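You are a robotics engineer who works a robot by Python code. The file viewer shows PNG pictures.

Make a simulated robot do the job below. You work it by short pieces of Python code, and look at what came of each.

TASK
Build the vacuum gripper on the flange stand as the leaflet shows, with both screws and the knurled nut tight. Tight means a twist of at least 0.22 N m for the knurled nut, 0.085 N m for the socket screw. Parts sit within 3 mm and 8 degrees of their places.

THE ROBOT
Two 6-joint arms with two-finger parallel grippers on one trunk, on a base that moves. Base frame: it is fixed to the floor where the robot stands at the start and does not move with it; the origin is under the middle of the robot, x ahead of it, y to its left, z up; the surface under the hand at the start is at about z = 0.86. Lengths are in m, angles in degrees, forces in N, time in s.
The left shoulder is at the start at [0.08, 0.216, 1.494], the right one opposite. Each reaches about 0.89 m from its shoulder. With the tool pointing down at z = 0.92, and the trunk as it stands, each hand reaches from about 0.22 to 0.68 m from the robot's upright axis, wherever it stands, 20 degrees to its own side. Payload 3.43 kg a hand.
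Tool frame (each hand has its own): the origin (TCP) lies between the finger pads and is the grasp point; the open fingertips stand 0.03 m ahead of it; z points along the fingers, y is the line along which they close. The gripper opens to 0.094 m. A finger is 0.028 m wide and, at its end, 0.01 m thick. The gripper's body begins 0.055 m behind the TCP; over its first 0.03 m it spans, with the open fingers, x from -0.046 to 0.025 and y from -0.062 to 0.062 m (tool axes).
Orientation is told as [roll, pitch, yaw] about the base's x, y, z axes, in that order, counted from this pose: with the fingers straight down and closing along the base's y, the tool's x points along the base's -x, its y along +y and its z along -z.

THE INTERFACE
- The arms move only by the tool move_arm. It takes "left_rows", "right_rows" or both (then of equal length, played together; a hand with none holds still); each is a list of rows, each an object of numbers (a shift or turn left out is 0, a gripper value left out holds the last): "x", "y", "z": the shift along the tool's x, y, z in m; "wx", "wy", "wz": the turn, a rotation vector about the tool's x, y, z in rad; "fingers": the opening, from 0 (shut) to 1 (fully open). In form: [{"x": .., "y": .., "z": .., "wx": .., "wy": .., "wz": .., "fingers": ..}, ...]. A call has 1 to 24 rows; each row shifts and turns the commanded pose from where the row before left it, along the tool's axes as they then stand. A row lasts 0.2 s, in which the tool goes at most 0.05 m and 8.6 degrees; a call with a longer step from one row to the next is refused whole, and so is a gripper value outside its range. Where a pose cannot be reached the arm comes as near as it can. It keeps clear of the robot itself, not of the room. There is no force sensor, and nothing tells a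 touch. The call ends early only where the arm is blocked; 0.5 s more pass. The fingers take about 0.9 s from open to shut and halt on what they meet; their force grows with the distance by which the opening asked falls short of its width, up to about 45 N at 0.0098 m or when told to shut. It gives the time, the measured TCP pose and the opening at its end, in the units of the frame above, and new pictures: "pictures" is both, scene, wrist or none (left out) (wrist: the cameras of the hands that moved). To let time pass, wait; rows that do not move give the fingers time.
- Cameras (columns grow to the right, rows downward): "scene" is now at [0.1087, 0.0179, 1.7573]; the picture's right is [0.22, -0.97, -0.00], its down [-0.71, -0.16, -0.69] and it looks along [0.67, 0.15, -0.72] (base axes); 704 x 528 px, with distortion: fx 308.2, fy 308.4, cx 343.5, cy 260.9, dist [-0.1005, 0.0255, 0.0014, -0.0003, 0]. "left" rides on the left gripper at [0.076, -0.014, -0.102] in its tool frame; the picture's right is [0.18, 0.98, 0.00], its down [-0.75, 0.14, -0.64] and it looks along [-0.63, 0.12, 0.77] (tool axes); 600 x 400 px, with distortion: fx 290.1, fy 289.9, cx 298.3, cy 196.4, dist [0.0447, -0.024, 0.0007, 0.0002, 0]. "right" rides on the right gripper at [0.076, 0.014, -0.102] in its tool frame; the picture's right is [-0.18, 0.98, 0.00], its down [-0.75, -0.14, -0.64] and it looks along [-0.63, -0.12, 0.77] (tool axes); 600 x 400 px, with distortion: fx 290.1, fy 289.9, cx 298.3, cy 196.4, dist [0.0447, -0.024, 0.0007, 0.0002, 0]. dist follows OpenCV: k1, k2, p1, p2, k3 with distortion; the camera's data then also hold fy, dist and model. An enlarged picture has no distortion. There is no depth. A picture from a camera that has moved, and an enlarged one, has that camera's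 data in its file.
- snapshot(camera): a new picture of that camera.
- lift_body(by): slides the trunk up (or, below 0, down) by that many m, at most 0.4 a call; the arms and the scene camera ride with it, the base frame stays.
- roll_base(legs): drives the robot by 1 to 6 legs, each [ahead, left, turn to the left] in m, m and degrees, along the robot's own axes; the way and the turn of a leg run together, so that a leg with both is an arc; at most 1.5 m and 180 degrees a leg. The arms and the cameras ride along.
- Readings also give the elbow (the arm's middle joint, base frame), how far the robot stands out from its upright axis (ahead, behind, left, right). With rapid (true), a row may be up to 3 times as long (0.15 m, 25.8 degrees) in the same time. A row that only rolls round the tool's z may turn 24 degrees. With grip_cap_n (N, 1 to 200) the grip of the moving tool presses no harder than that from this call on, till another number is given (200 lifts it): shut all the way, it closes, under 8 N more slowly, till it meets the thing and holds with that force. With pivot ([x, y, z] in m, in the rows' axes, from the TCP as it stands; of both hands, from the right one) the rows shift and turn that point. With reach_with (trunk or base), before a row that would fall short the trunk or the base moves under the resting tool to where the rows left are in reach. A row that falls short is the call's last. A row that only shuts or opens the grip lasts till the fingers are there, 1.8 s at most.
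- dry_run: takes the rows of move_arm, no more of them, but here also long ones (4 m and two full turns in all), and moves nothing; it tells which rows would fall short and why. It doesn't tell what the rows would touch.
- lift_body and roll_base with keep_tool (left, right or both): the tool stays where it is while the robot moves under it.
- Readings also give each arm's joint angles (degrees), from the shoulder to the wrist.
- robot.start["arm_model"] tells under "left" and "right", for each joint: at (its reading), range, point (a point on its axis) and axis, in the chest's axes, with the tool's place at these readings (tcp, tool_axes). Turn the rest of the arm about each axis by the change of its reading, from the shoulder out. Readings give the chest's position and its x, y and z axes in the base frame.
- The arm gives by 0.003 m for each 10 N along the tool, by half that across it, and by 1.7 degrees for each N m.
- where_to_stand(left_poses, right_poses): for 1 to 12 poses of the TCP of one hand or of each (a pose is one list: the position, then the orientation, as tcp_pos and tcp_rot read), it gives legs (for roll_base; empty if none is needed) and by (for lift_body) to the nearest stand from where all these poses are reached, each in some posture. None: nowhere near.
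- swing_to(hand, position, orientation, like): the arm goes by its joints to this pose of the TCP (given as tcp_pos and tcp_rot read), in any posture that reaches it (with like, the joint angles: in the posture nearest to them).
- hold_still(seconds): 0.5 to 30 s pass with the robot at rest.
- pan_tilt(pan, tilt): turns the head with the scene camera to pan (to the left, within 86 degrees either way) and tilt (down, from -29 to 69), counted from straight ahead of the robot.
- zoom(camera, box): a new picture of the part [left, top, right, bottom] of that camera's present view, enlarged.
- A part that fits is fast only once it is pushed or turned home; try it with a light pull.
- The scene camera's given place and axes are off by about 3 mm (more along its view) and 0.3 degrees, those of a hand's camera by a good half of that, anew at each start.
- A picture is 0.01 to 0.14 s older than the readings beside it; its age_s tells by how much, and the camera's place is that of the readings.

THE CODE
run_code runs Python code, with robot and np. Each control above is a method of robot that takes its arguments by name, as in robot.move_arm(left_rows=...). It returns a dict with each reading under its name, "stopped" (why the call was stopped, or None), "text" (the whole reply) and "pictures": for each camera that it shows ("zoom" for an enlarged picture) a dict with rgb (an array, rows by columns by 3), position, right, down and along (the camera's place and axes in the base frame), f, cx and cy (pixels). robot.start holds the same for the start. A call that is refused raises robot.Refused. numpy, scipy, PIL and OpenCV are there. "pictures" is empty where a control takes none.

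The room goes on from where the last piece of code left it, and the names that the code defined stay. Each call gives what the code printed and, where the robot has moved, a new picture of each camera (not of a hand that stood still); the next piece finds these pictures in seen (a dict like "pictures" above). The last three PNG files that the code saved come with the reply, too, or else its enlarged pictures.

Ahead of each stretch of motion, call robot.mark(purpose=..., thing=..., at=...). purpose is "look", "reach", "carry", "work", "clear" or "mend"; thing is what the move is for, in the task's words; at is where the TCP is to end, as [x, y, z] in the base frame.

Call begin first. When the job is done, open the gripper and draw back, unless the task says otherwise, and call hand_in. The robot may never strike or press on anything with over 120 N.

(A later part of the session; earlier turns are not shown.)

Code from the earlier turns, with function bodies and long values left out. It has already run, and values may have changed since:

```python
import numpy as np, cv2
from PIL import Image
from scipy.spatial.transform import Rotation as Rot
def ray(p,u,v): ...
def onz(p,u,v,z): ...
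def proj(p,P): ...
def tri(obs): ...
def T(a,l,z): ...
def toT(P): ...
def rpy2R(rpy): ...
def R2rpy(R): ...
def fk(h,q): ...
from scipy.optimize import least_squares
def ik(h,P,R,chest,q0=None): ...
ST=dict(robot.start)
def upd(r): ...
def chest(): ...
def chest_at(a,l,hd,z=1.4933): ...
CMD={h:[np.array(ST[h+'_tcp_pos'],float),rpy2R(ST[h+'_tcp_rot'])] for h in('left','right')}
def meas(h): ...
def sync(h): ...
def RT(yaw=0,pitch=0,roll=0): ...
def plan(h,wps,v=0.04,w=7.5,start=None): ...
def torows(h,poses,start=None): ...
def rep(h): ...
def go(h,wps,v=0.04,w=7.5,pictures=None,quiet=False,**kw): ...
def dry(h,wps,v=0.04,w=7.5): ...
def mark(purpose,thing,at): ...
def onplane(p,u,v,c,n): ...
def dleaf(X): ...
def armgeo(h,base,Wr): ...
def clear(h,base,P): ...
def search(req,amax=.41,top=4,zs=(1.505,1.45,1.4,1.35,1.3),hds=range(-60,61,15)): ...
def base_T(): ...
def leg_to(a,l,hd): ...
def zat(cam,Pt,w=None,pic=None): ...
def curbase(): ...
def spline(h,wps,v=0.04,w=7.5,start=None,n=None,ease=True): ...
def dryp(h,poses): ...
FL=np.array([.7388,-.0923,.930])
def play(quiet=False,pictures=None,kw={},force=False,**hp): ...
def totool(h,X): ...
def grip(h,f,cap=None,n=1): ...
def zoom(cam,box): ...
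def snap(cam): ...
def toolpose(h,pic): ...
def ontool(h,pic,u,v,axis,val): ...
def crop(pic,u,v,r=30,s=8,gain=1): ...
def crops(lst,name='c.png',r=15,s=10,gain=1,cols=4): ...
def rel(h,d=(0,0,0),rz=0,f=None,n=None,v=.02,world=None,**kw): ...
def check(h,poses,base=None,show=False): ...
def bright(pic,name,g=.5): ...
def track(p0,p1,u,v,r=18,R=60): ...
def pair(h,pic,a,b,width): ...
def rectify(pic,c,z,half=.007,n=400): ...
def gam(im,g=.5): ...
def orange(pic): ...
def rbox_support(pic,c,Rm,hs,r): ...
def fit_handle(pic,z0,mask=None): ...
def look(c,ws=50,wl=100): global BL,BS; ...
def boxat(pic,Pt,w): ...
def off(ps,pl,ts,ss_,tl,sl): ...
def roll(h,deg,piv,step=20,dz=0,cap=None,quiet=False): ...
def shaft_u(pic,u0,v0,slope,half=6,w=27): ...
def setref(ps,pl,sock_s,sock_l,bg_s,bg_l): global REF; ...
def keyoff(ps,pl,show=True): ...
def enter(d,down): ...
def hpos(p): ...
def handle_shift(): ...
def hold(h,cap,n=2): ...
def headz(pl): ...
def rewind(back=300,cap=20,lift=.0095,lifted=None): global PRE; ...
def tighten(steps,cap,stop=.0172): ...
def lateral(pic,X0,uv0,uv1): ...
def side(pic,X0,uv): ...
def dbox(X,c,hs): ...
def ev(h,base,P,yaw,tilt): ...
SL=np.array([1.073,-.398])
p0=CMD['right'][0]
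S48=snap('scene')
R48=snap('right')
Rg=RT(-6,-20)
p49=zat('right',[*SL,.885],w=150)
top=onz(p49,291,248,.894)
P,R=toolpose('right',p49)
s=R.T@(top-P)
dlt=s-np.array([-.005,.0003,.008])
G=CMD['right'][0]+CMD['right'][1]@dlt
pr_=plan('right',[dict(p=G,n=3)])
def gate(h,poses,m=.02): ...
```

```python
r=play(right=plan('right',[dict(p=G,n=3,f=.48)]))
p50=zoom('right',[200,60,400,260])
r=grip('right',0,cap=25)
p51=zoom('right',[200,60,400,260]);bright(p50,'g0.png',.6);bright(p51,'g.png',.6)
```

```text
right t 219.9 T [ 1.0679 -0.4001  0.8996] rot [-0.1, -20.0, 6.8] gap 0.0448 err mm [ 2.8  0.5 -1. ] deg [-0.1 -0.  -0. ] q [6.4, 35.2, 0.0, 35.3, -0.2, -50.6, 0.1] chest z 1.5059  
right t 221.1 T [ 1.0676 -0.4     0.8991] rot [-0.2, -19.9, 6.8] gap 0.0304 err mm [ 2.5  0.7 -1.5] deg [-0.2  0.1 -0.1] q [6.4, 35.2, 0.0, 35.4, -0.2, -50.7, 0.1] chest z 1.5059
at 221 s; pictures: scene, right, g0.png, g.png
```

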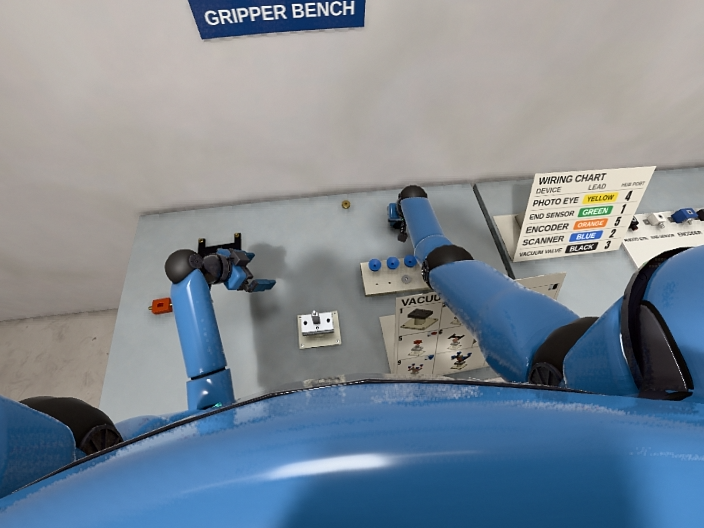

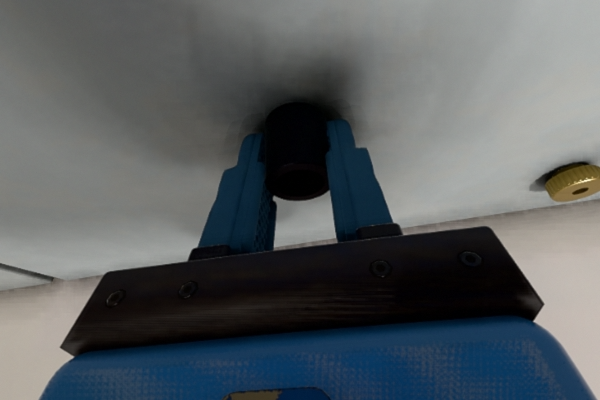

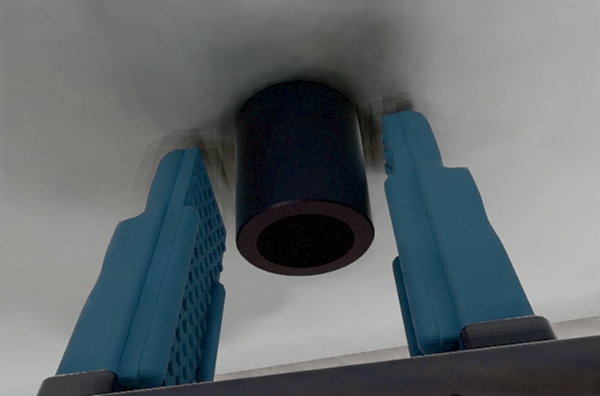

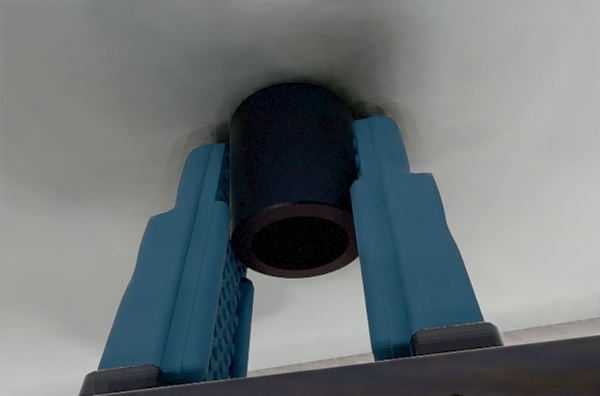

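```python
def circ(c,n,r,k=72):
    n=np.array(n,float);n/=np.linalg.norm(n);a=np.cross(n,[.3,.9,.1]);a/=np.linalg.norm(a);b=np.cross(n,a);t=np.linspace(0,2*np.pi,k)
    return c+r*(np.outer(np.cos(t),a)+np.outer(np.sin(t),b))
def overlay(pic,curves,name,g=.6,s=2):
    im=cv2.resize(gam(pic['rgb'],g),None,fx=s,fy=s,interpolation=cv2.INTER_CUBIC)
    for X in curves:
        uv=np.atleast_2d(proj(pic,X));cv2.polylines(im,[np.round((uv+.5)*s*16-8).astype(np.int32)],False,(255,255,0),1,cv2.LINE_AA,4)
    Image.fromarray(im).save(name)
def fitcirc(pic,items,x0,fun):
    "items: list of point lists; fun(x) gives the matching 3D curves"
    def res(x):
        out=[]
        for pts,X in zip(items,fun(x)):
            uv=proj(pic,X);a,b=uv[:-1],uv[1:]
            for p in np.array(pts,float):
                t=np.clip(((p-a)*(b-a)).sum(1)/np.maximum(((b-a)**2).sum(1),1e-9),0,1);out.append(np.linalg.norm(a+t[:,None]*(b-a)-p,axis=1).min())
        return np.array(out)
    s=least_squares(res,x0,x_scale=.001,diff_step=None);return s.x,np.sqrt(np.mean(s.fun**2))
P,R=toolpose('right',p51);UP=np.array([0,0,1.])
f=lambda x:[circ(x,UP,.0115),circ(x,UP,.016),circ(x-.034*UP,UP,.016)]
x,e=fitcirc(p51,[[(251,246),(349,238),(298,216),(303,269)],[(230,246),(303,277),(297,202)],[(296,83),(250,98),(335,93)]],T(1.0736,-.4,.894),f);print(toT(x),e)
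overlay(p51,f(x),'o.png')
SLB=R.T@(x-.034*UP-P);print('sleeve bottom in tool',SLB)
STUD=T(.7388,-.0915,1.0235)
Rp=RT(42,-20);goal=STUD+[0,0,.008]-Rp@SLB;print(toT(goal))
G=CMD['right'][0]
pr_=gate('right',spline('right',[dict(p=G+T(.03,0,.05)),dict(p=T(1.12,-.33,1.05),R=RT(5,-20)),dict(p=T(1.07,-.18,1.15),R=RT(20,-20)),dict(p=T(.90,-.10,1.14),R=RT(35,-20)),dict(p=goal,R=Rp)]))
print(np.array([toT(p[0]) for p in pr_[-6:]]))
```

```text
[ 1.0706 -0.3995  0.898 ] 1.2462343233341207
sleeve bottom in tool [0.009  0.0004 0.0343]
[ 0.7366 -0.0939  1.0668]
right n 20 arm clear 0.032@11 hand clear 0.078@19 max j6 108@15 max r 0.667 ikerr 0.0000@15 j7 -6..1
[[ 0.895  -0.0989  1.1394]
 [ 0.8599 -0.0926  1.1313]
 [ 0.8248 -0.0891  1.1173]
 [ 0.7896 -0.0886  1.099 ]
 [ 0.7543 -0.0913  1.0779]
 [ 0.7366 -0.0939  1.0668]]
at 221 s; pictures: o.png
```

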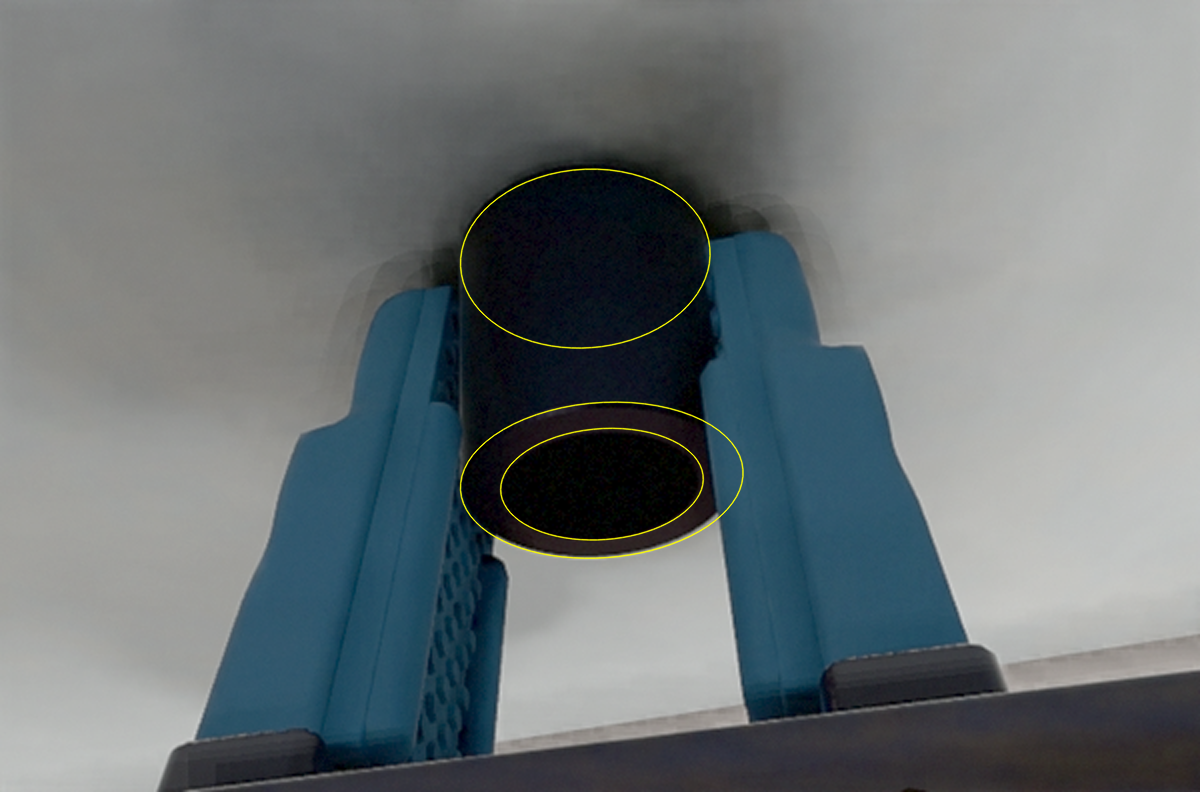

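```python
P,R=toolpose('right',p51);print(toT(P))
zb=P[2]-(.8993-.860)
f=lambda x:[circ([x[0],x[1],zb+x[2]],UP,x[4]),circ([x[0],x[1],zb+x[2]],UP,x[3]),circ([x[0],x[1],zb],UP,x[3])]
x,e=fitcirc(p51,[[(251,246),(349,238),(298,216),(303,269)],[(230,246),(303,277),(297,202)],[(296,83),(250,98),(335,93)]],np.r_[T(1.0736,-.4,0)[:2],.034,.016,.0115],f);print(toT([x[0],x[1],0]),x[2:],e)
SLB=R.T@(np.array([x[0],x[1],zb])-P);SLH=x[2];print('sleeve bottom in tool',SLB)
goal=STUD+[0,0,.009]-Rp@SLB;print(toT(goal))
pr_=gate('right',spline('right',[dict(p=G+T(.03,0,.05)),dict(p=T(1.12,-.33,1.05),R=RT(5,-20)),dict(p=T(1.07,-.18,1.15),R=RT(20,-20)),dict(p=T(.90,-.10,1.14),R=RT(35,-20)),dict(p=goal,R=Rp)]))
mark('carry','sleeve',goal-[0,0,.092])
r=play(right=pr_)
p52=zoom('right',[200,0,400,210]);bright(p52,'g.png',.7)
S52=snap('scene');p52_s=zat('scene',[FL[0],FL[1],1.0],w=70,pic=S52);Image.fromarray(p52_s['rgb']).save('s.png')
```

```text
[ 1.0675 -0.3994  0.8993]
[ 1.074  -0.4004  0.    ] [0.0358 0.0163 0.0115] 0.6918884113665007
sleeve bottom in tool [ 0.0071 -0.0001  0.0392]
[ 0.7337 -0.0959  1.0718]
right n 20 arm clear 0.032@11 hand clear 0.077@18 max j6 108@15 max r 0.667 ikerr 0.0000@16 j7 -6..1
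right t 225.6 T [ 0.735  -0.0951  1.0712] rot [0.0, -19.8, 54.7] gap 0.0304 err mm [ 1.3  0.8 -0.6] deg [-0.2  0.1 -0.1] q [-42.9, -7.3, 0.0, 126.2, -0.5, -99.2, 1.2] chest z 1.5059
at 226 s; pictures: scene, right, g.png, s.png
```

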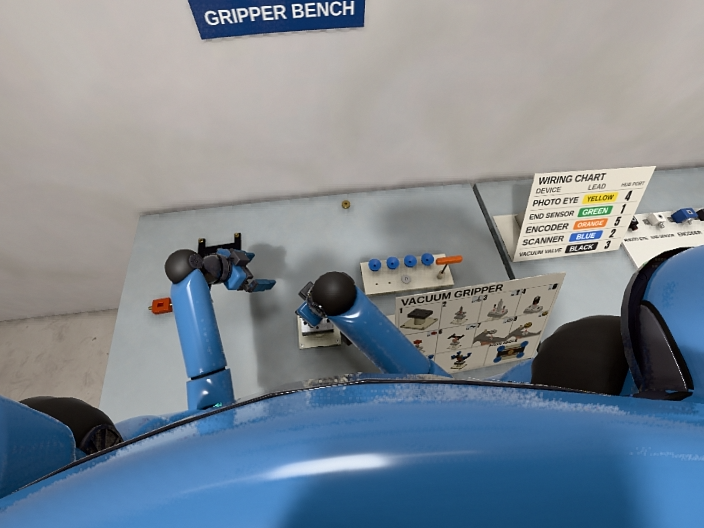

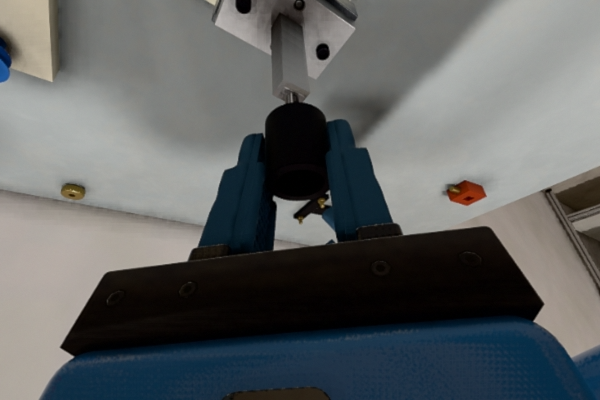

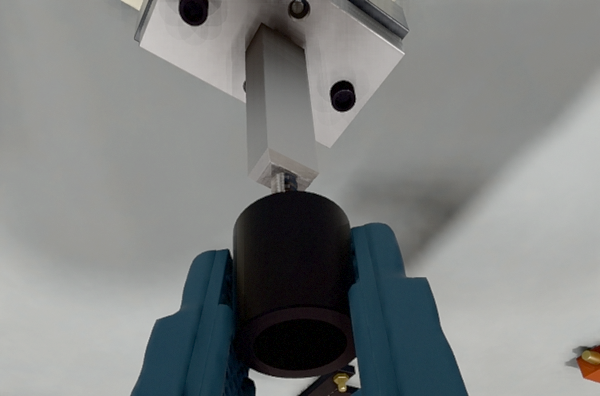

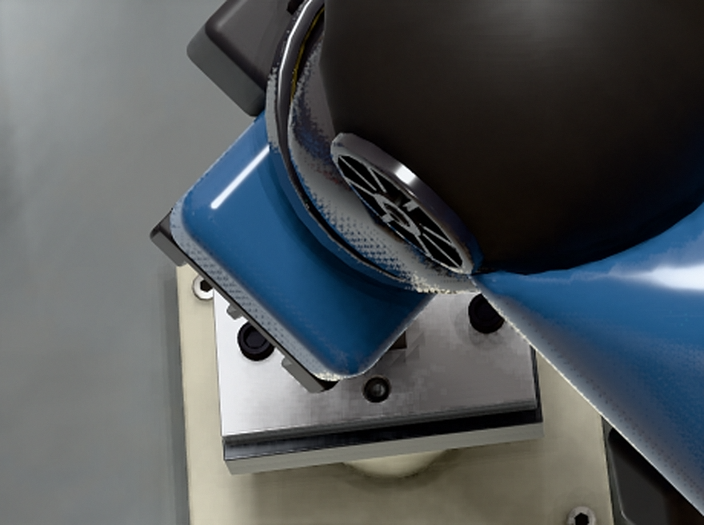

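```python
RF=Rot.from_euler('z',12.8-1,degrees=True).as_matrix()
def fitmodel(pic,pts,X0,R0=RF,prior=.3,yaw_free=False):
    "pts: list of (model xyz, pixel); returns origin and rotation as this picture sees them"
    M=np.array([p[0] for p in pts],float);U=np.array([p[1] for p in pts],float)
    def res(x):
        Rm=Rot.from_rotvec(np.radians(x[3:])).as_matrix()@R0
        return np.r_[(proj(pic,x[:3]+M@Rm.T)-U).ravel(),x[3:5]/prior,x[5]/(10 if yaw_free else prior*1.5)]
    s=least_squares(res,np.r_[X0,0,0,0],x_scale=[.001]*3+[1]*3)
    print('fit',toT(s.x[:3]),np.round(s.x[3:],2),'px',np.round(np.linalg.norm(s.fun[:-3].reshape(-1,2),axis=1),1))
    return s.x[:3],Rot.from_rotvec(np.radians(s.x[3:])).as_matrix()@R0
O0=T(.7388,-.0915,.940)
O,Ro=fitmodel(p52,[((-.006,-.009,0),(262,23)),((-.006,-.009,.063),(268,149)),((.006,-.009,.063),(248,171)),((-.006,.009,0),(304,49)),((-.006,.009,.063),(319,173)),((0,.031,.006),(343,99)),((-.016,0,0),(299,9)),((.0238,-.042,0),(140,45)),((-.0238,.042,0),(405,52)),((.0238,.042,0),(331,147))],O0)
P,R=toolpose('right',p52);sb=P+R@SLB
axis=O+Ro@np.array([0,0,.065]);print('sleeve foot minus shaft top',toT(sb-axis))
f=lambda x:[circ(x+SLH*UP,UP,.0115),circ(x+SLH*UP,UP,.0163),circ(x,UP,.0163)]
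overlay(p52,f(sb)+[O+np.array([[-.006,-.009,.063],[.006,-.009,.063],[.006,.009,.063],[-.006,.009,.063],[-.006,-.009,.063],[-.006,-.009,0]])@Ro.T],'o.png')
```

```text
fit [ 0.7395 -0.091   0.9415] [-0.97  1.03  0.02] px [1.  4.  2.7 0.8 3.  2.4 1.2 2.4 1.7 1. ]
sleeve foot minus shaft top [-0.0017  0.0002  0.0265]
at 226 s; pictures: o.png
```

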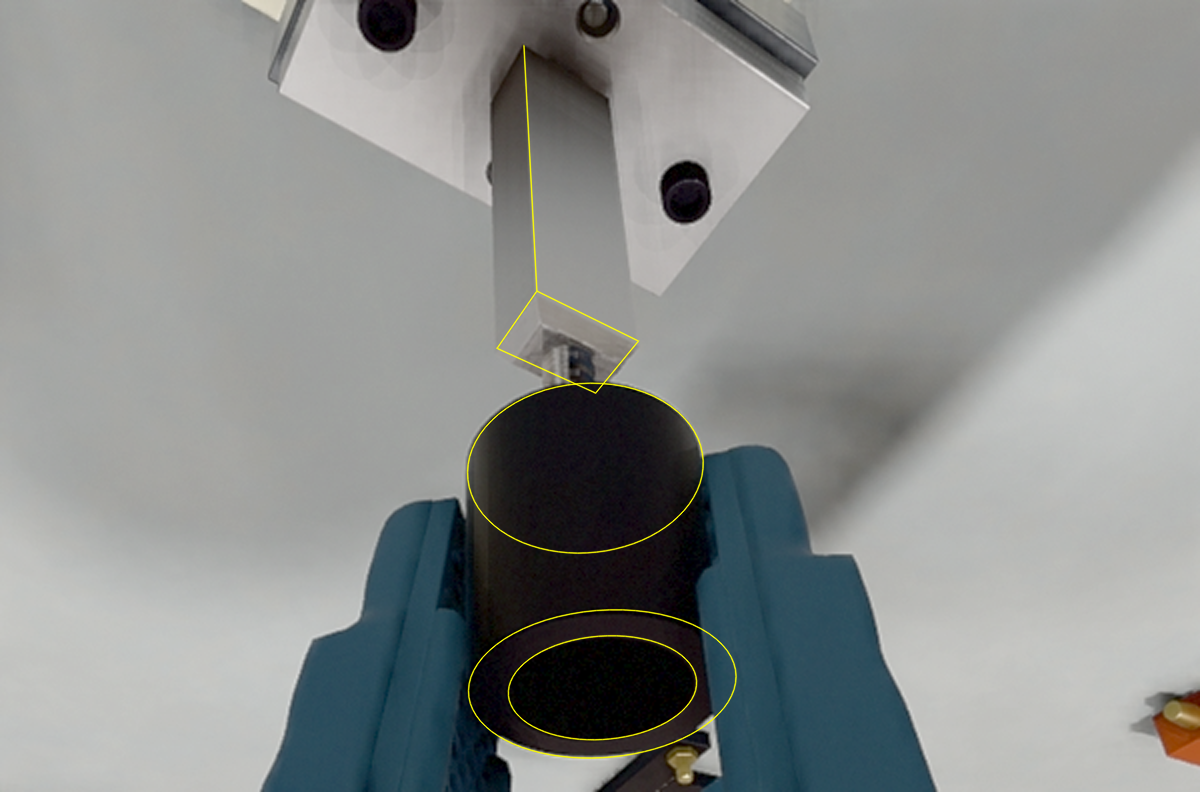

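```python
O,Ro=fitmodel(p52,[((-.006,-.009,0),(262,23)),((-.006,-.009,.0655),(268,149)),((.006,-.009,.0655),(248,171)),((-.006,.009,0),(304,49)),((-.006,.009,.0655),(319,173)),((0,.031,.006),(343,99)),((-.016,0,0),(299,9)),((.0238,-.042,0),(140,45)),((-.0238,.042,0),(405,52)),((.0238,.042,0),(331,147))],O0)
d=toT(O+Ro@np.array([0,0,.068])-sb);print(d)
assert np.hypot(d[0],d[1])<.004
r=rel('right',world=(d[0],d[1],d[2]+.005),n=3)
p53=zoom('right',[200,0,400,210]);bright(p53,'g.png',.7)
```

```text
fit [ 0.7403 -0.0904  0.9394] [-0.32  0.49  0.01] px [1.5 3.2 3.8 0.9 1.8 1.6 0.7 1.1 1.1 1.2]
[ 0.0018 -0.0002 -0.0256]
right t 226.4 T [ 0.738  -0.0954  1.0487] rot [0.0, -19.7, 54.7] gap 0.0304 err mm [ 2.5  0.8 -2.5] deg [-0.2  0.2 -0.1] q [-42.4, -8.3, 0.0, 123.2, -0.3, -95.2, 0.7] chest z 1.5059
at 226 s; pictures: scene, right, g.png
```

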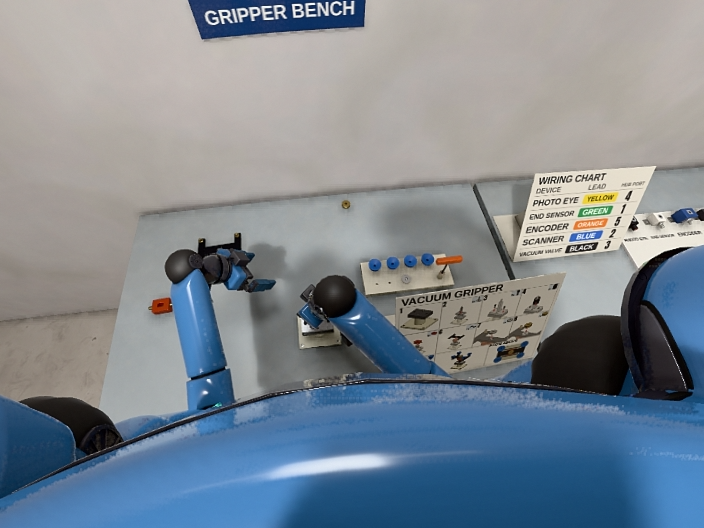

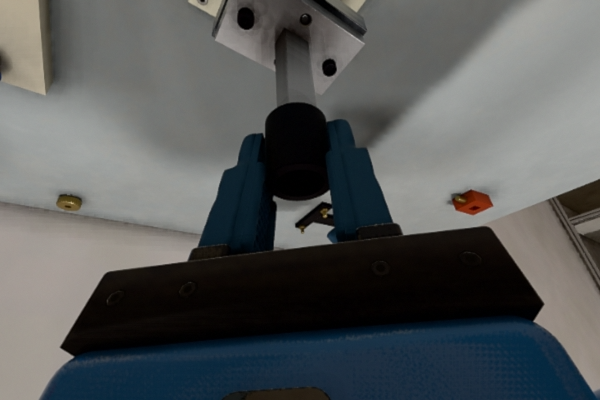

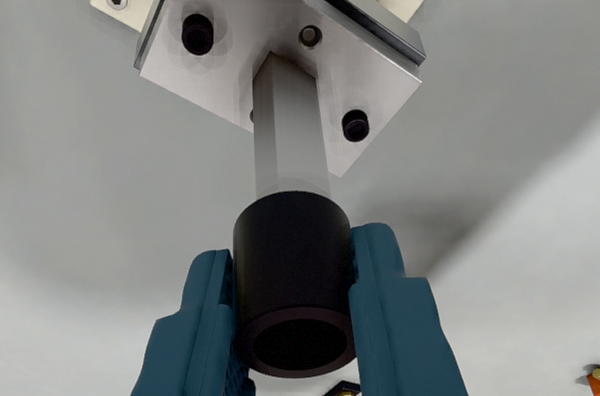

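```python
O,Ro=fitmodel(p53,[((-.006,-.009,0),(271,51)),((-.006,.009,0),(316,79)),((0,.031,.006),(356,129)),((0,-.031,.006),(198,39)),((-.016,0,0),(311,36)),((.0238,-.042,0),(139,75)),((-.0238,.042,0),(421,82)),((.0238,.042,0),(340,177))],O0,prior=.15)
P,R=toolpose('right',p53);sb=P+R@SLB;d=toT(O+Ro@np.array([0,0,.068])-sb);print(d)
overlay(p53,f(sb)+[O+np.array([[.006,-.009,0],[.006,-.009,.0655],[.006,.009,.0655],[-.006,.009,.0655],[-.006,.009,0],[-.006,.009,.0655],[-.006,-.009,.0655],[-.006,-.009,0]])@Ro.T],'o.png')
```

```text
fit [ 0.7405 -0.0908  0.9402] [ 0.02  0.01 -0.16] px [1.9 2.2 1.5 1.6 1.6 0.3 0.9 0.3]
[-0.0019  0.0002 -0.0041]
at 226 s; pictures: o.png
```

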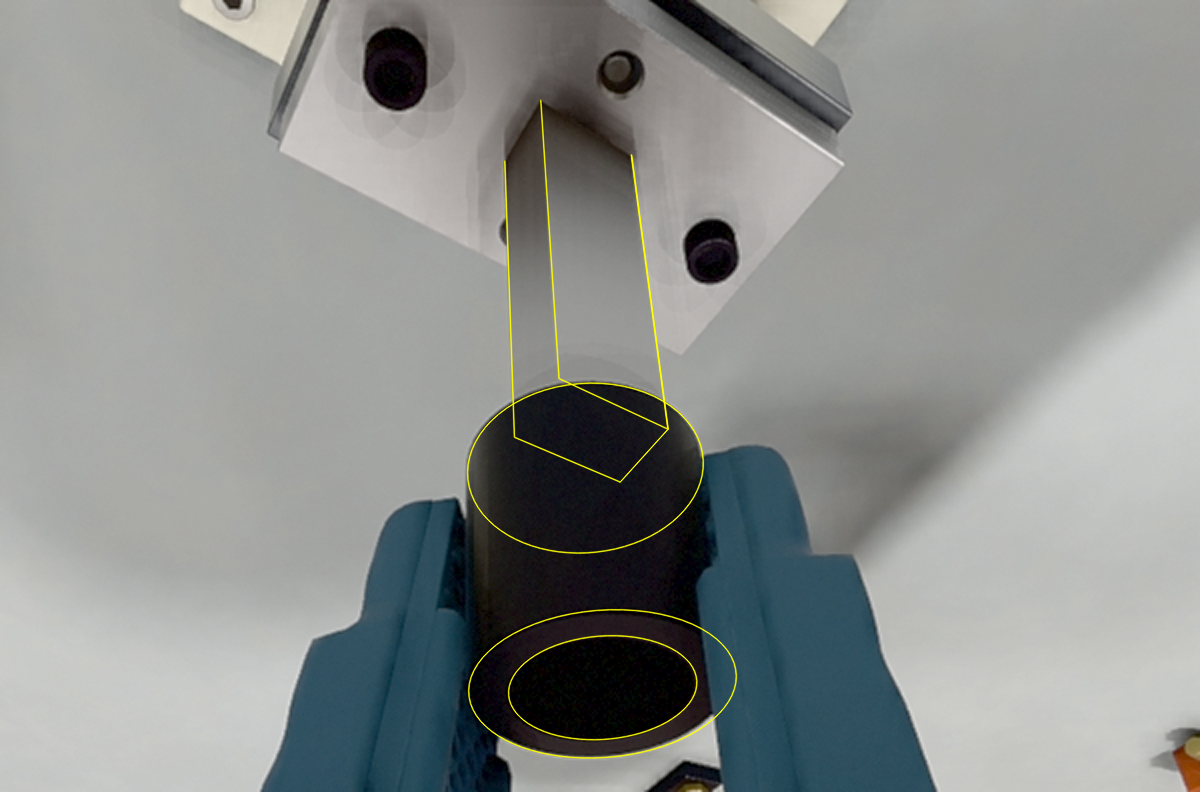

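```python
p,Rc=CMD['right']
r=play(right=plan('right',[dict(p=p+T(-.0017,.0002,-.001),n=1),dict(p=p+T(-.0017,.0002,-.016),n=4)]))
p54=zoom('right',[200,0,400,210]);bright(p54,'g.png',.7);print(track(p53,p54,290,195,r=30),track(p53,p54,300,370,r=30))
```

```text
right t 227.7 T [ 0.7357 -0.0951  1.0357] rot [0.0, -20.0, 54.7] gap 0.0304 err mm [2.  0.9 0.5] deg [ 0.  -0.  -0.1] q [-42.6, -9.4, 0.0, 121.3, -0.4, -92.0, 0.9] chest z 1.5059  
(np.float64(289.85958947241306), np.float64(195.0057080197148), 0.9972201585769653) (np.float64(299.5339511036873), np.float64(369.9556045085192), 0.9371088147163391)
at 228 s; pictures: scene, right, g.png
```

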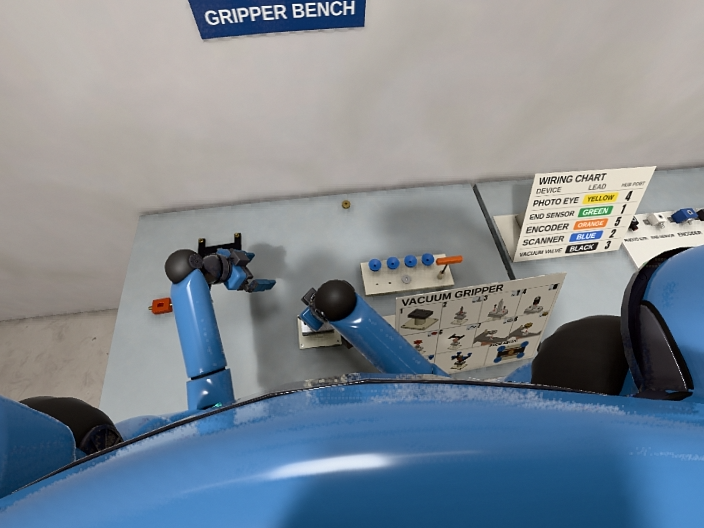

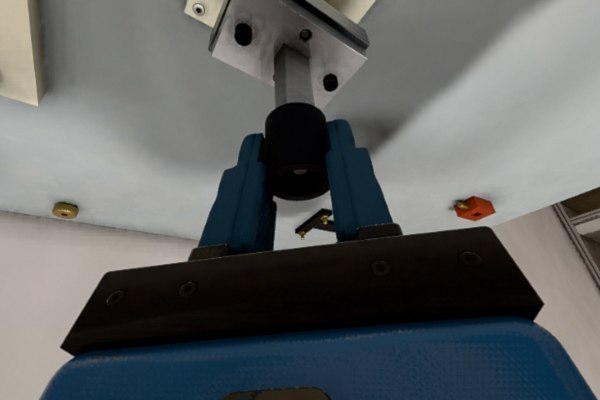

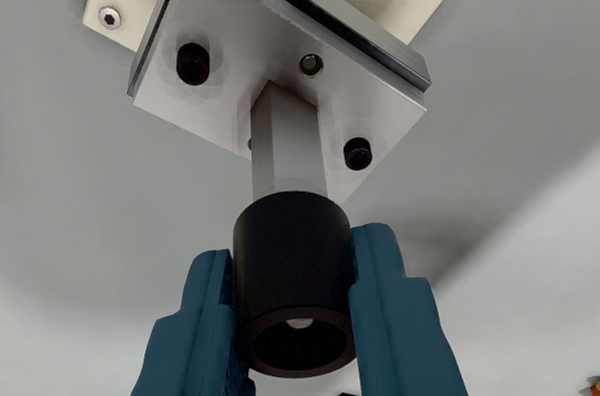

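```python
p,Rc=CMD['right']
r=play(right=gate('right',plan('right',[dict(p=p+T(0,0,-.045),n=5),dict(p=p+T(0,0,-.0548),n=2)])))
p55=zoom('right',[200,0,400,210]);bright(p55,'g.png',.7);print(track(p53,p55,300,370,r=30))
```

```text
right n 7 arm clear 0.079@6 hand clear 0.063@6 max j6 90@0 max r 0.438 ikerr 0.0000@0 j7 1..1
right t 229.4 T [ 0.737  -0.0953  0.9805] rot [-0.2, -19.9, 54.6] gap 0.0304 err mm [3.2 0.6 0.1] deg [-0.2 -0.1 -0.3] q [-42.5, -10.9, 0.0, 112.7, -0.4, -81.8, 1.0] chest z 1.5059  
(np.int64(319), np.int64(340), 0.7369253635406494)
at 229 s; pictures: scene, right, g.png
```

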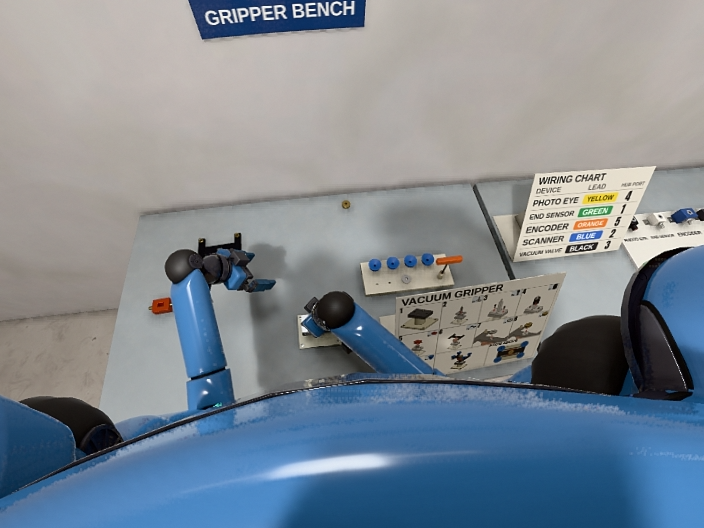

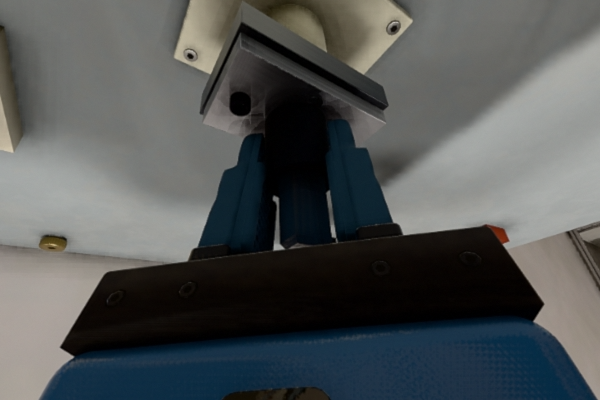

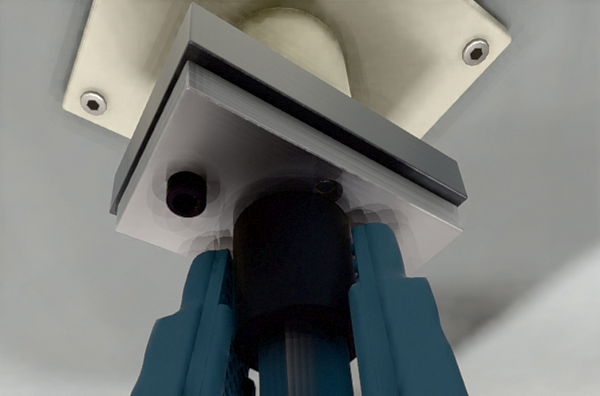

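```python
def xfer(pose,b_from,b_to):
    "where a hand that rides with the base ends up"
    (c0,R0),(c1,R1)=chest_at(*b_from),chest_at(*b_to);M=R1@R0.T
    return c1+M@(pose[0]-c0),M@pose[1],None
def drivecheck(h,pose,b0,b1,n=8):
    o=[]
    for s in np.linspace(0,1,n):
        b=tuple(np.array(b0)*(1-s)+np.array(b1)*s);q=xfer(pose,b0,b)
        import io,contextlib
        with contextlib.redirect_stdout(io.StringIO()): c=check(h,[q],base=b)
        o.append((*c[0,:2],*toT(q[0])))
    print(h,'drive');print(np.array(o))
SS=(.395,.18,-15,1.506);bA=curbase();print(bA)
RED=np.array([.8687,.3826]);REDY=3.7
lp=xfer((T(*RED,.985),RT(-90+REDY)),SS,bA);rp=xfer((T(.78,-.36,1.23),RT(-40,-32)),SS,bA);print(toT(lp[0]),toT(rp[0]),R2rpy(rp[1]))
drivecheck('left',lp,bA,SS);drivecheck('right',rp,bA,SS)
p0=CMD['right'][0]
pA=plan('right',[dict(f=.55,n=2)])
pB=spline('right',[dict(p=p0+T(-.008,-.007,.045)),dict(p=p0+T(-.004,-.006,.10),R=RT(40,-22)),dict(p=T(.86,-.17,1.19),R=RT(18,-30)),dict(p=T(.93,-.36,1.235),R=RT(-5,-32)),dict(p=rp[0],R=rp[1])])
check('right',pA+pB,show=True)
```

```text
(np.float64(0.3928324575902677), np.float64(-0.12155208868460683), np.float64(0.355224228565028), np.float64(1.5059))
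[0.796  0.1993 0.9849] [ 0.9071 -0.5403  1.2299] [  0.     -32.     -11.8448]
left drive
[[0.3646 0.4111 0.796  0.1993 0.9849]
 [0.3962 0.441  0.8083 0.2267 0.9849]
 [0.4288 0.4707 0.82   0.2536 0.9849]
 [0.4621 0.5    0.831  0.2802 0.9849]
 [0.4958 0.529  0.8414 0.3063 0.985 ]
 [0.53   0.5576 0.8512 0.3321 0.985 ]
 [0.5644 0.5859 0.8603 0.3575 0.985 ]
 [0.5989 0.6139 0.8687 0.3826 0.985 ]]
right drive
[[ 0.0551  0.1367  0.9071 -0.5403  1.2299]
 [ 0.0616  0.1309  0.891  -0.5166  1.2299]
 [ 0.0684  0.1265  0.8742 -0.4923  1.2299]
 [ 0.0757  0.1238  0.8566 -0.4673  1.2299]
 [ 0.0834  0.1171  0.8384 -0.4416  1.23  ]
 [ 0.0916  0.1034  0.8196 -0.4151  1.23  ]
 [ 0.1045  0.0904  0.8001 -0.3879  1.23  ]
 [ 0.1252  0.0787  0.78   -0.36    1.23  ]]
right n 20 arm clear 0.049@14 hand clear 0.063@0 max j6 114@13 max r 0.438 ikerr 0.0000@2 j7 -0..5
[[  0.0792   0.063   81.9521   0.4379   0.       0.9822  -0.3276]
 [  0.0792   0.063   81.9521   0.4379   0.       0.9822  -0.3276]
 [  0.0869   0.0651  86.0034   0.4156   0.       1.0231  -0.3479]
 [  0.1006   0.0693  92.6234   0.3843   0.       1.6734  -0.6321]
 [  0.1127   0.0795  98.3704   0.3583   0.       2.9489  -1.2753]
 [  0.1159   0.0845 102.4089   0.3425   0.       5.4172  -3.003 ]
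 [  0.1072   0.0796 105.8248   0.3363   0.       5.3065  -3.5115]
 [  0.0882   0.0812 108.1475   0.3383   0.       4.5477  -3.4288]
 [  0.0716   0.0919 109.2043   0.3445   0.       4.3925  -3.425 ]
 [  0.0626   0.1043 109.8909   0.3496   0.       5.0446  -3.9537]
 [  0.0573   0.1185 111.3395   0.3532   0.       4.756   -4.0068]
 [  0.0537   0.1339 112.5284   0.3558   0.       3.8599  -3.4728]
 [  0.0507   0.145  113.2972   0.3585   0.       2.8195  -2.6726]
 [  0.049    0.1529 113.5559   0.361    0.       1.9992  -1.9307]
 [  0.0489   0.1531 113.354    0.3616   0.       1.6556  -1.5387]
 [  0.0494   0.1509 113.2291   0.363    0.       1.3484  -1.2513]
 [  0.0504   0.1482 112.8857   0.3664   0.       0.9207  -0.8494]
 [  0.0518   0.1446 112.2691   0.3719   0.       0.4101  -0.376 ]
 [  0.0538   0.1397 111.3308   0.3795   0.      -0.1541   0.1306]
 [  0.0551   0.1367 110.728    0.3841   0.      -0.4498   0.3863]]
at 229 s; pictures: none, as the robot has not moved
```

```python
rp=xfer((T(.78,-.36,1.22),RT(-40,-35)),SS,bA)
pB=spline('right',[dict(p=p0+T(-.008,-.007,.045)),dict(p=p0+T(-.004,-.006,.10),R=RT(40,-23)),dict(p=T(.86,-.17,1.18),R=RT(18,-34)),dict(p=T(.935,-.36,1.22),R=RT(-5,-36)),dict(p=rp[0],R=rp[1])])
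gate('right',pA+pB,.035)
pl_=spline('left',[dict(p=lp[0],R=lp[1],f=.68)],n=12);gate('left',pl_)
mark('clear','sleeve',rp[0])
r=play(right=pA+pB,left=[(CMD['left'][0],CMD['left'][1],None)]*8+pl_)
S56=snap('scene');p56=zat('scene',[FL[0],FL[1],.98],w=50,pic=S56)
mark('reach','red block',T(*RED,.985))
r=upd(robot.roll_base(legs=[leg_to(*SS[:3])]));print(r['stopped'],base_T());sync('left');sync('right');rep('right');rep('left')
L57=snap('left');p57=zat('left',[*RED,.88],w=190,pic=L57)
```

```text
right n 20 arm clear 0.049@13 hand clear 0.063@0 max j6 106@16 max r 0.438 ikerr 0.0000@2 j7 -0..6
left n 12 arm clear 0.360@0 hand clear 0.310@0 max j6 105@9 max r 0.465 ikerr 0.0000@1 j7 -89..-64
right t 234.3 T [ 0.9074 -0.5426  1.2187] rot [0.2, -35.0, -11.8] gap 0.0515 err mm [ 0.4 -2.3 -1.2] deg [ 0.2 -0.   0.2] q [26.0, 14.9, 0.0, 125.0, 0.7, -104.9, -0.6] chest z 1.5059  
left t 234.3 T [0.7978 0.2016 0.9837] rot [-0.2, 0.0, -58.1] gap 0.0633 err mm [ 1.8  2.3 -1.2] deg [-0.1  0.2  0. ] q [17.8, -1.7, 0.0, 106.4, 0.0, -104.9, -89.0] chest z 1.5059  
None [  0.3939   0.1844 -14.6   ]
right t 237.2 T [ 0.783  -0.3524  1.2171] rot [0.1, -35.1, -26.8] gap 0.0515 err mm [0. 0. 0.] deg [0. 0. 0.] q [25.9, 14.9, 0.0, 125.0, 0.6, -104.8, -0.6] chest z 1.5073  
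left t 237.2 T [0.8684 0.3922 0.9833] rot [0.0, 0.1, -73.1] gap 0.0633 err mm [0. 0. 0.] deg [0. 0. 0.] q [17.6, -1.8, 0.0, 106.5, -0.1, -104.8, -88.9] chest z 1.5073
at 237 s; pictures: scene, right, left, 618_zoom.png, 621_zoom.png
```

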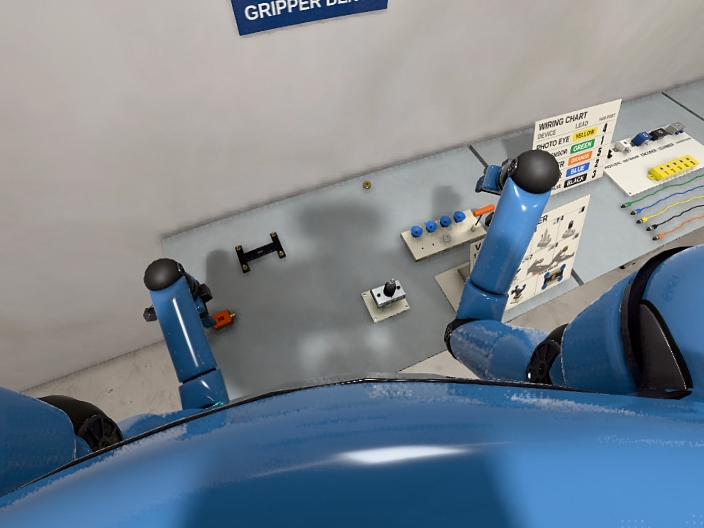

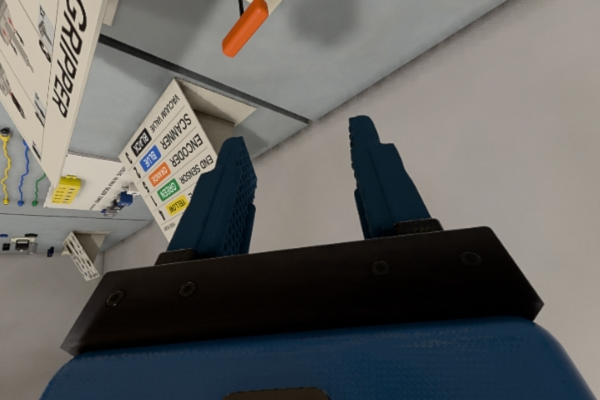

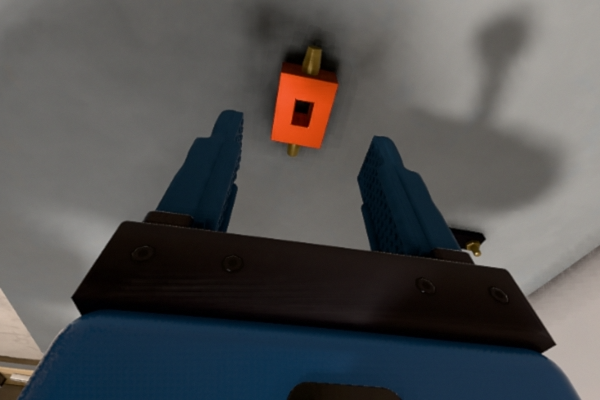

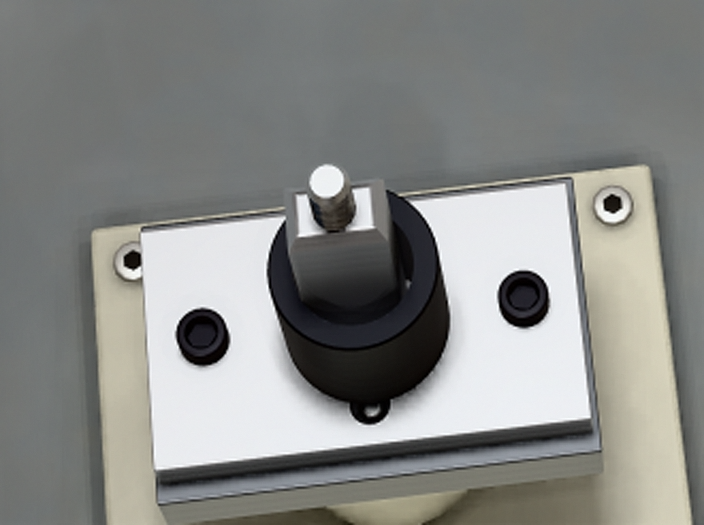

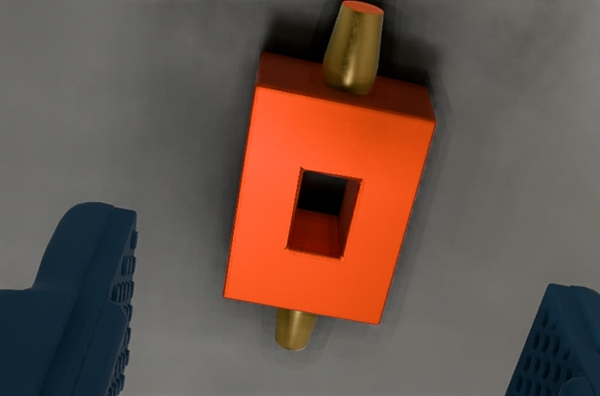

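```python
P,R=toolpose('left',p57);zt=.5*(P[2]+ST['left_tcp_pos'][2])-.885
c=np.array([ontool('left',p57,*v,2,zt) for v in((256,86),(436,123),(380,324),(223,297))]);hc=np.array([ontool('left',p57,*v,2,zt) for v in((301,167),(362,179),(343,259),(286,248))]);print(c,hc)
m=c.mean(0);ax=(c[0]+c[1]-c[2]-c[3]);ang=np.degrees(np.arctan2(ax[1],ax[0]));print(m,ang,np.linalg.norm(ax)/2,np.linalg.norm(c[0]+c[3]-c[1]-c[2])/2)
CMD['left'][1]=RT(np.degrees(np.arctan2(-R[1,0],-R[0,0]))-12.8)
mark('reach','red block',T(*RED,.898))
p,Rc=CMD['left']
pl_=spline('left',[dict(p=p+Rc@np.array([m[0]*.9,(m[1]-.0037)*.9,.05]),R=Rc@Rot.from_euler('z',ang,degrees=True).as_matrix()),dict(p=p+Rc@np.array([m[0],m[1]-.0037,zt-.013]))],v=.03)
r=play(left=pl_)
p58=zoom('left',[190,70,430,250])
```

```text
[[ 0.0137 -0.0136  0.0992]
 [ 0.0132  0.0257  0.0992]
 [-0.0374  0.0254  0.0992]
 [-0.0371 -0.0143  0.0992]] [[-0.0017 -0.0012  0.0992]
 [-0.0019  0.0127  0.0992]
 [-0.0218  0.0126  0.0992]
 [-0.0215 -0.0012  0.0992]]
[-0.0119  0.0058  0.0992] 0.5319427008225217 0.05071898025007075 0.03947660550639779
left t 238.5 T [0.8716 0.3789 0.8974] rot [-0.1, 0.1, -73.5] gap 0.0633 err mm [ 0.3 -1.5  0.3] deg [0.1 0.1 0.2] q [15.5, -1.4, 0.0, 90.5, -0.1, -89.2, -87.2] chest z 1.5077
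at 238 s; pictures: scene, left, 625_zoom.png
```

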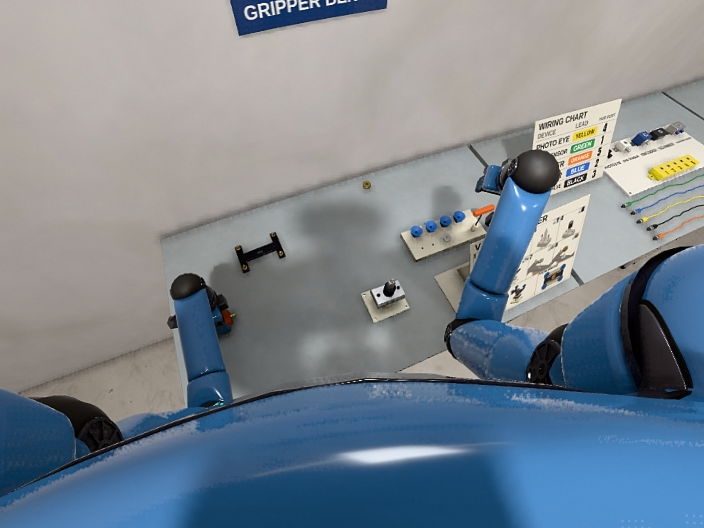

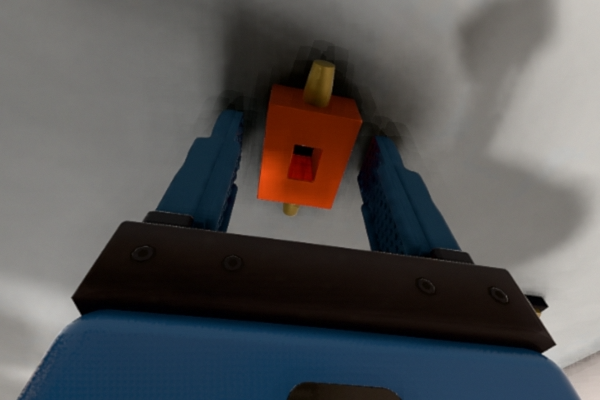

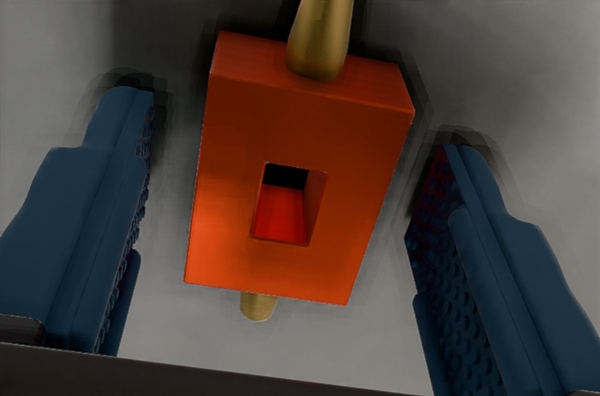

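```python
r=grip('left',0,cap=30)
p59=zoom('left',[190,70,430,250])
mark('carry','red block',T(FL[0],FL[1],1.014))
p0=CMD['left'][0]
pl_=gate('left',spline('left',[dict(p=p0+T(-.003,-.01,.05)),dict(p=T(.83,.24,1.04),R=RT(-88)),dict(p=T(.76,.02,1.085),R=RT(-91)),dict(p=T(.7395,-.090,1.072),R=RT(-91))]))
print(np.array([toT(p[0]) for p in pl_[-5:]]))
r=play(left=pl_)
p60=zoom('left',[190,0,430,220])
S60=snap('scene');p60_s=zat('scene',[FL[0],FL[1],1.0],w=70,pic=S60)
```

```text
left t 240.0 T [0.8711 0.3791 0.8971] rot [-0.1, 0.2, -73.5] gap 0.04 err mm [-0.2 -1.3 -0. ] deg [0.2 0.2 0.2] q [15.6, -1.4, 0.0, 90.4, -0.1, -89.2, -87.3] chest z 1.5077  
left n 16 arm clear 0.199@15 hand clear 0.140@15 max j6 115@7 max r 0.560 ikerr 0.0182@10 j7 -87..-26
Traceback (most recent call last):
  File "code119", line 6, in <module>
    pl_=gate('left',spline('left',[dict(p=p0+T(-.003,-.01,.05)),dict(p=T(.83,.24,1.04),R=RT(-88)),dict(p=T(.76,.02,1.085),R=RT(-91)),dict(p=T(.7395,-.090,1.072),R=RT(-91))]))
  File "code107", line 8, in gate
    o=check(h,poses);assert o[:,0].min()>m and o[:,1].min()>m and o[:,4].max()<.001,'too close'
                            ^^^^^^^^^^^^^^^^^^^^^^^^^^^^^^^^^^^^^^^^^^^^^^^^^^^^^^^
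AssertionError: too close
at 240 s; pictures: scene, left, 628_zoom.png
```

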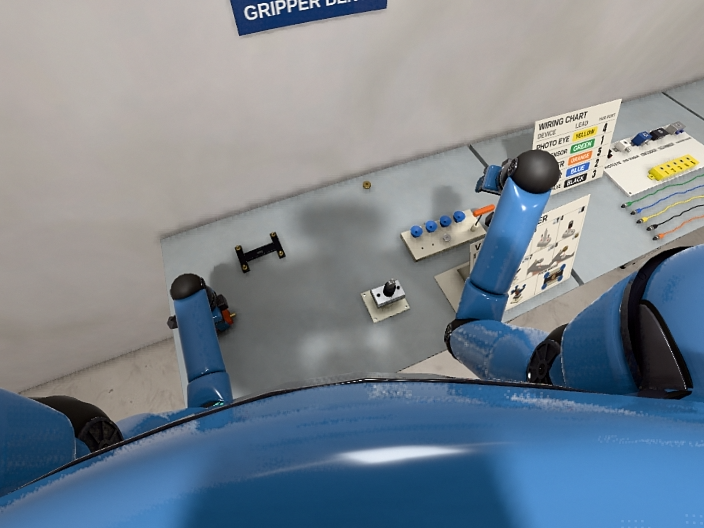

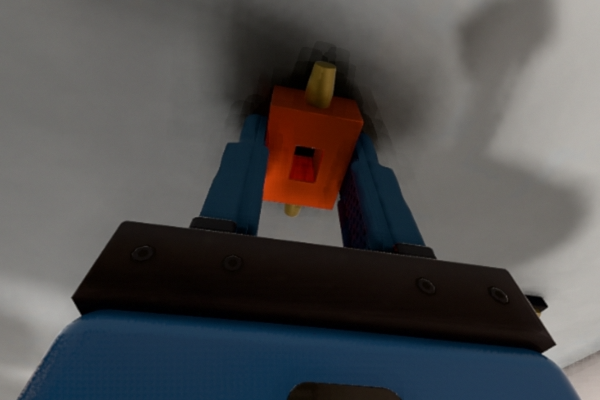

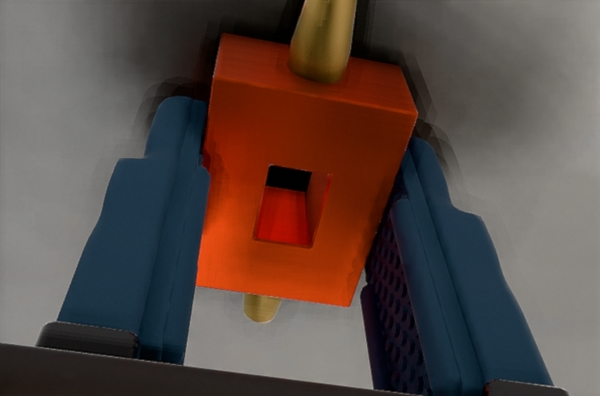

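```python
pl_=gate('left',spline('left',[dict(p=p0+T(.003,-.01,.05)),dict(p=T(.89,.21,1.01),R=RT(-88)),dict(p=T(.85,.01,1.072),R=RT(-91)),dict(p=T(.79,-.065,1.08)),dict(p=T(.7395,-.090,1.073),R=RT(-91))]))
print(np.array([toT(p[0]) for p in pl_[-6:]]))
r=play(left=pl_)
p60=zoom('left',[190,0,430,220])
S60=snap('scene');p60_s=zat('scene',[FL[0],FL[1],1.0],w=70,pic=S60)
```

```text
left n 16 arm clear 0.200@15 hand clear 0.140@15 max j6 113@9 max r 0.560 ikerr 0.0000@10 j7 -87..-26
[[ 0.8546  0.0307  1.0685]
 [ 0.8448 -0.0045  1.074 ]
 [ 0.821  -0.037   1.0781]
 [ 0.7913 -0.0639  1.08  ]
 [ 0.7585 -0.0831  1.0766]
 [ 0.7395 -0.09    1.073 ]]
left t 243.8 T [ 0.7405 -0.091   1.0722] rot [-0.4, 0.2, -78.1] gap 0.04 err mm [ 1.  -1.  -0.8] deg [0.1 0.4 0.1] q [-50.6, 27.8, 0.0, 82.3, 0.1, -110.5, -25.7] chest z 1.5077
at 244 s; pictures: scene, left, 632_zoom.png, 634_zoom.png
```

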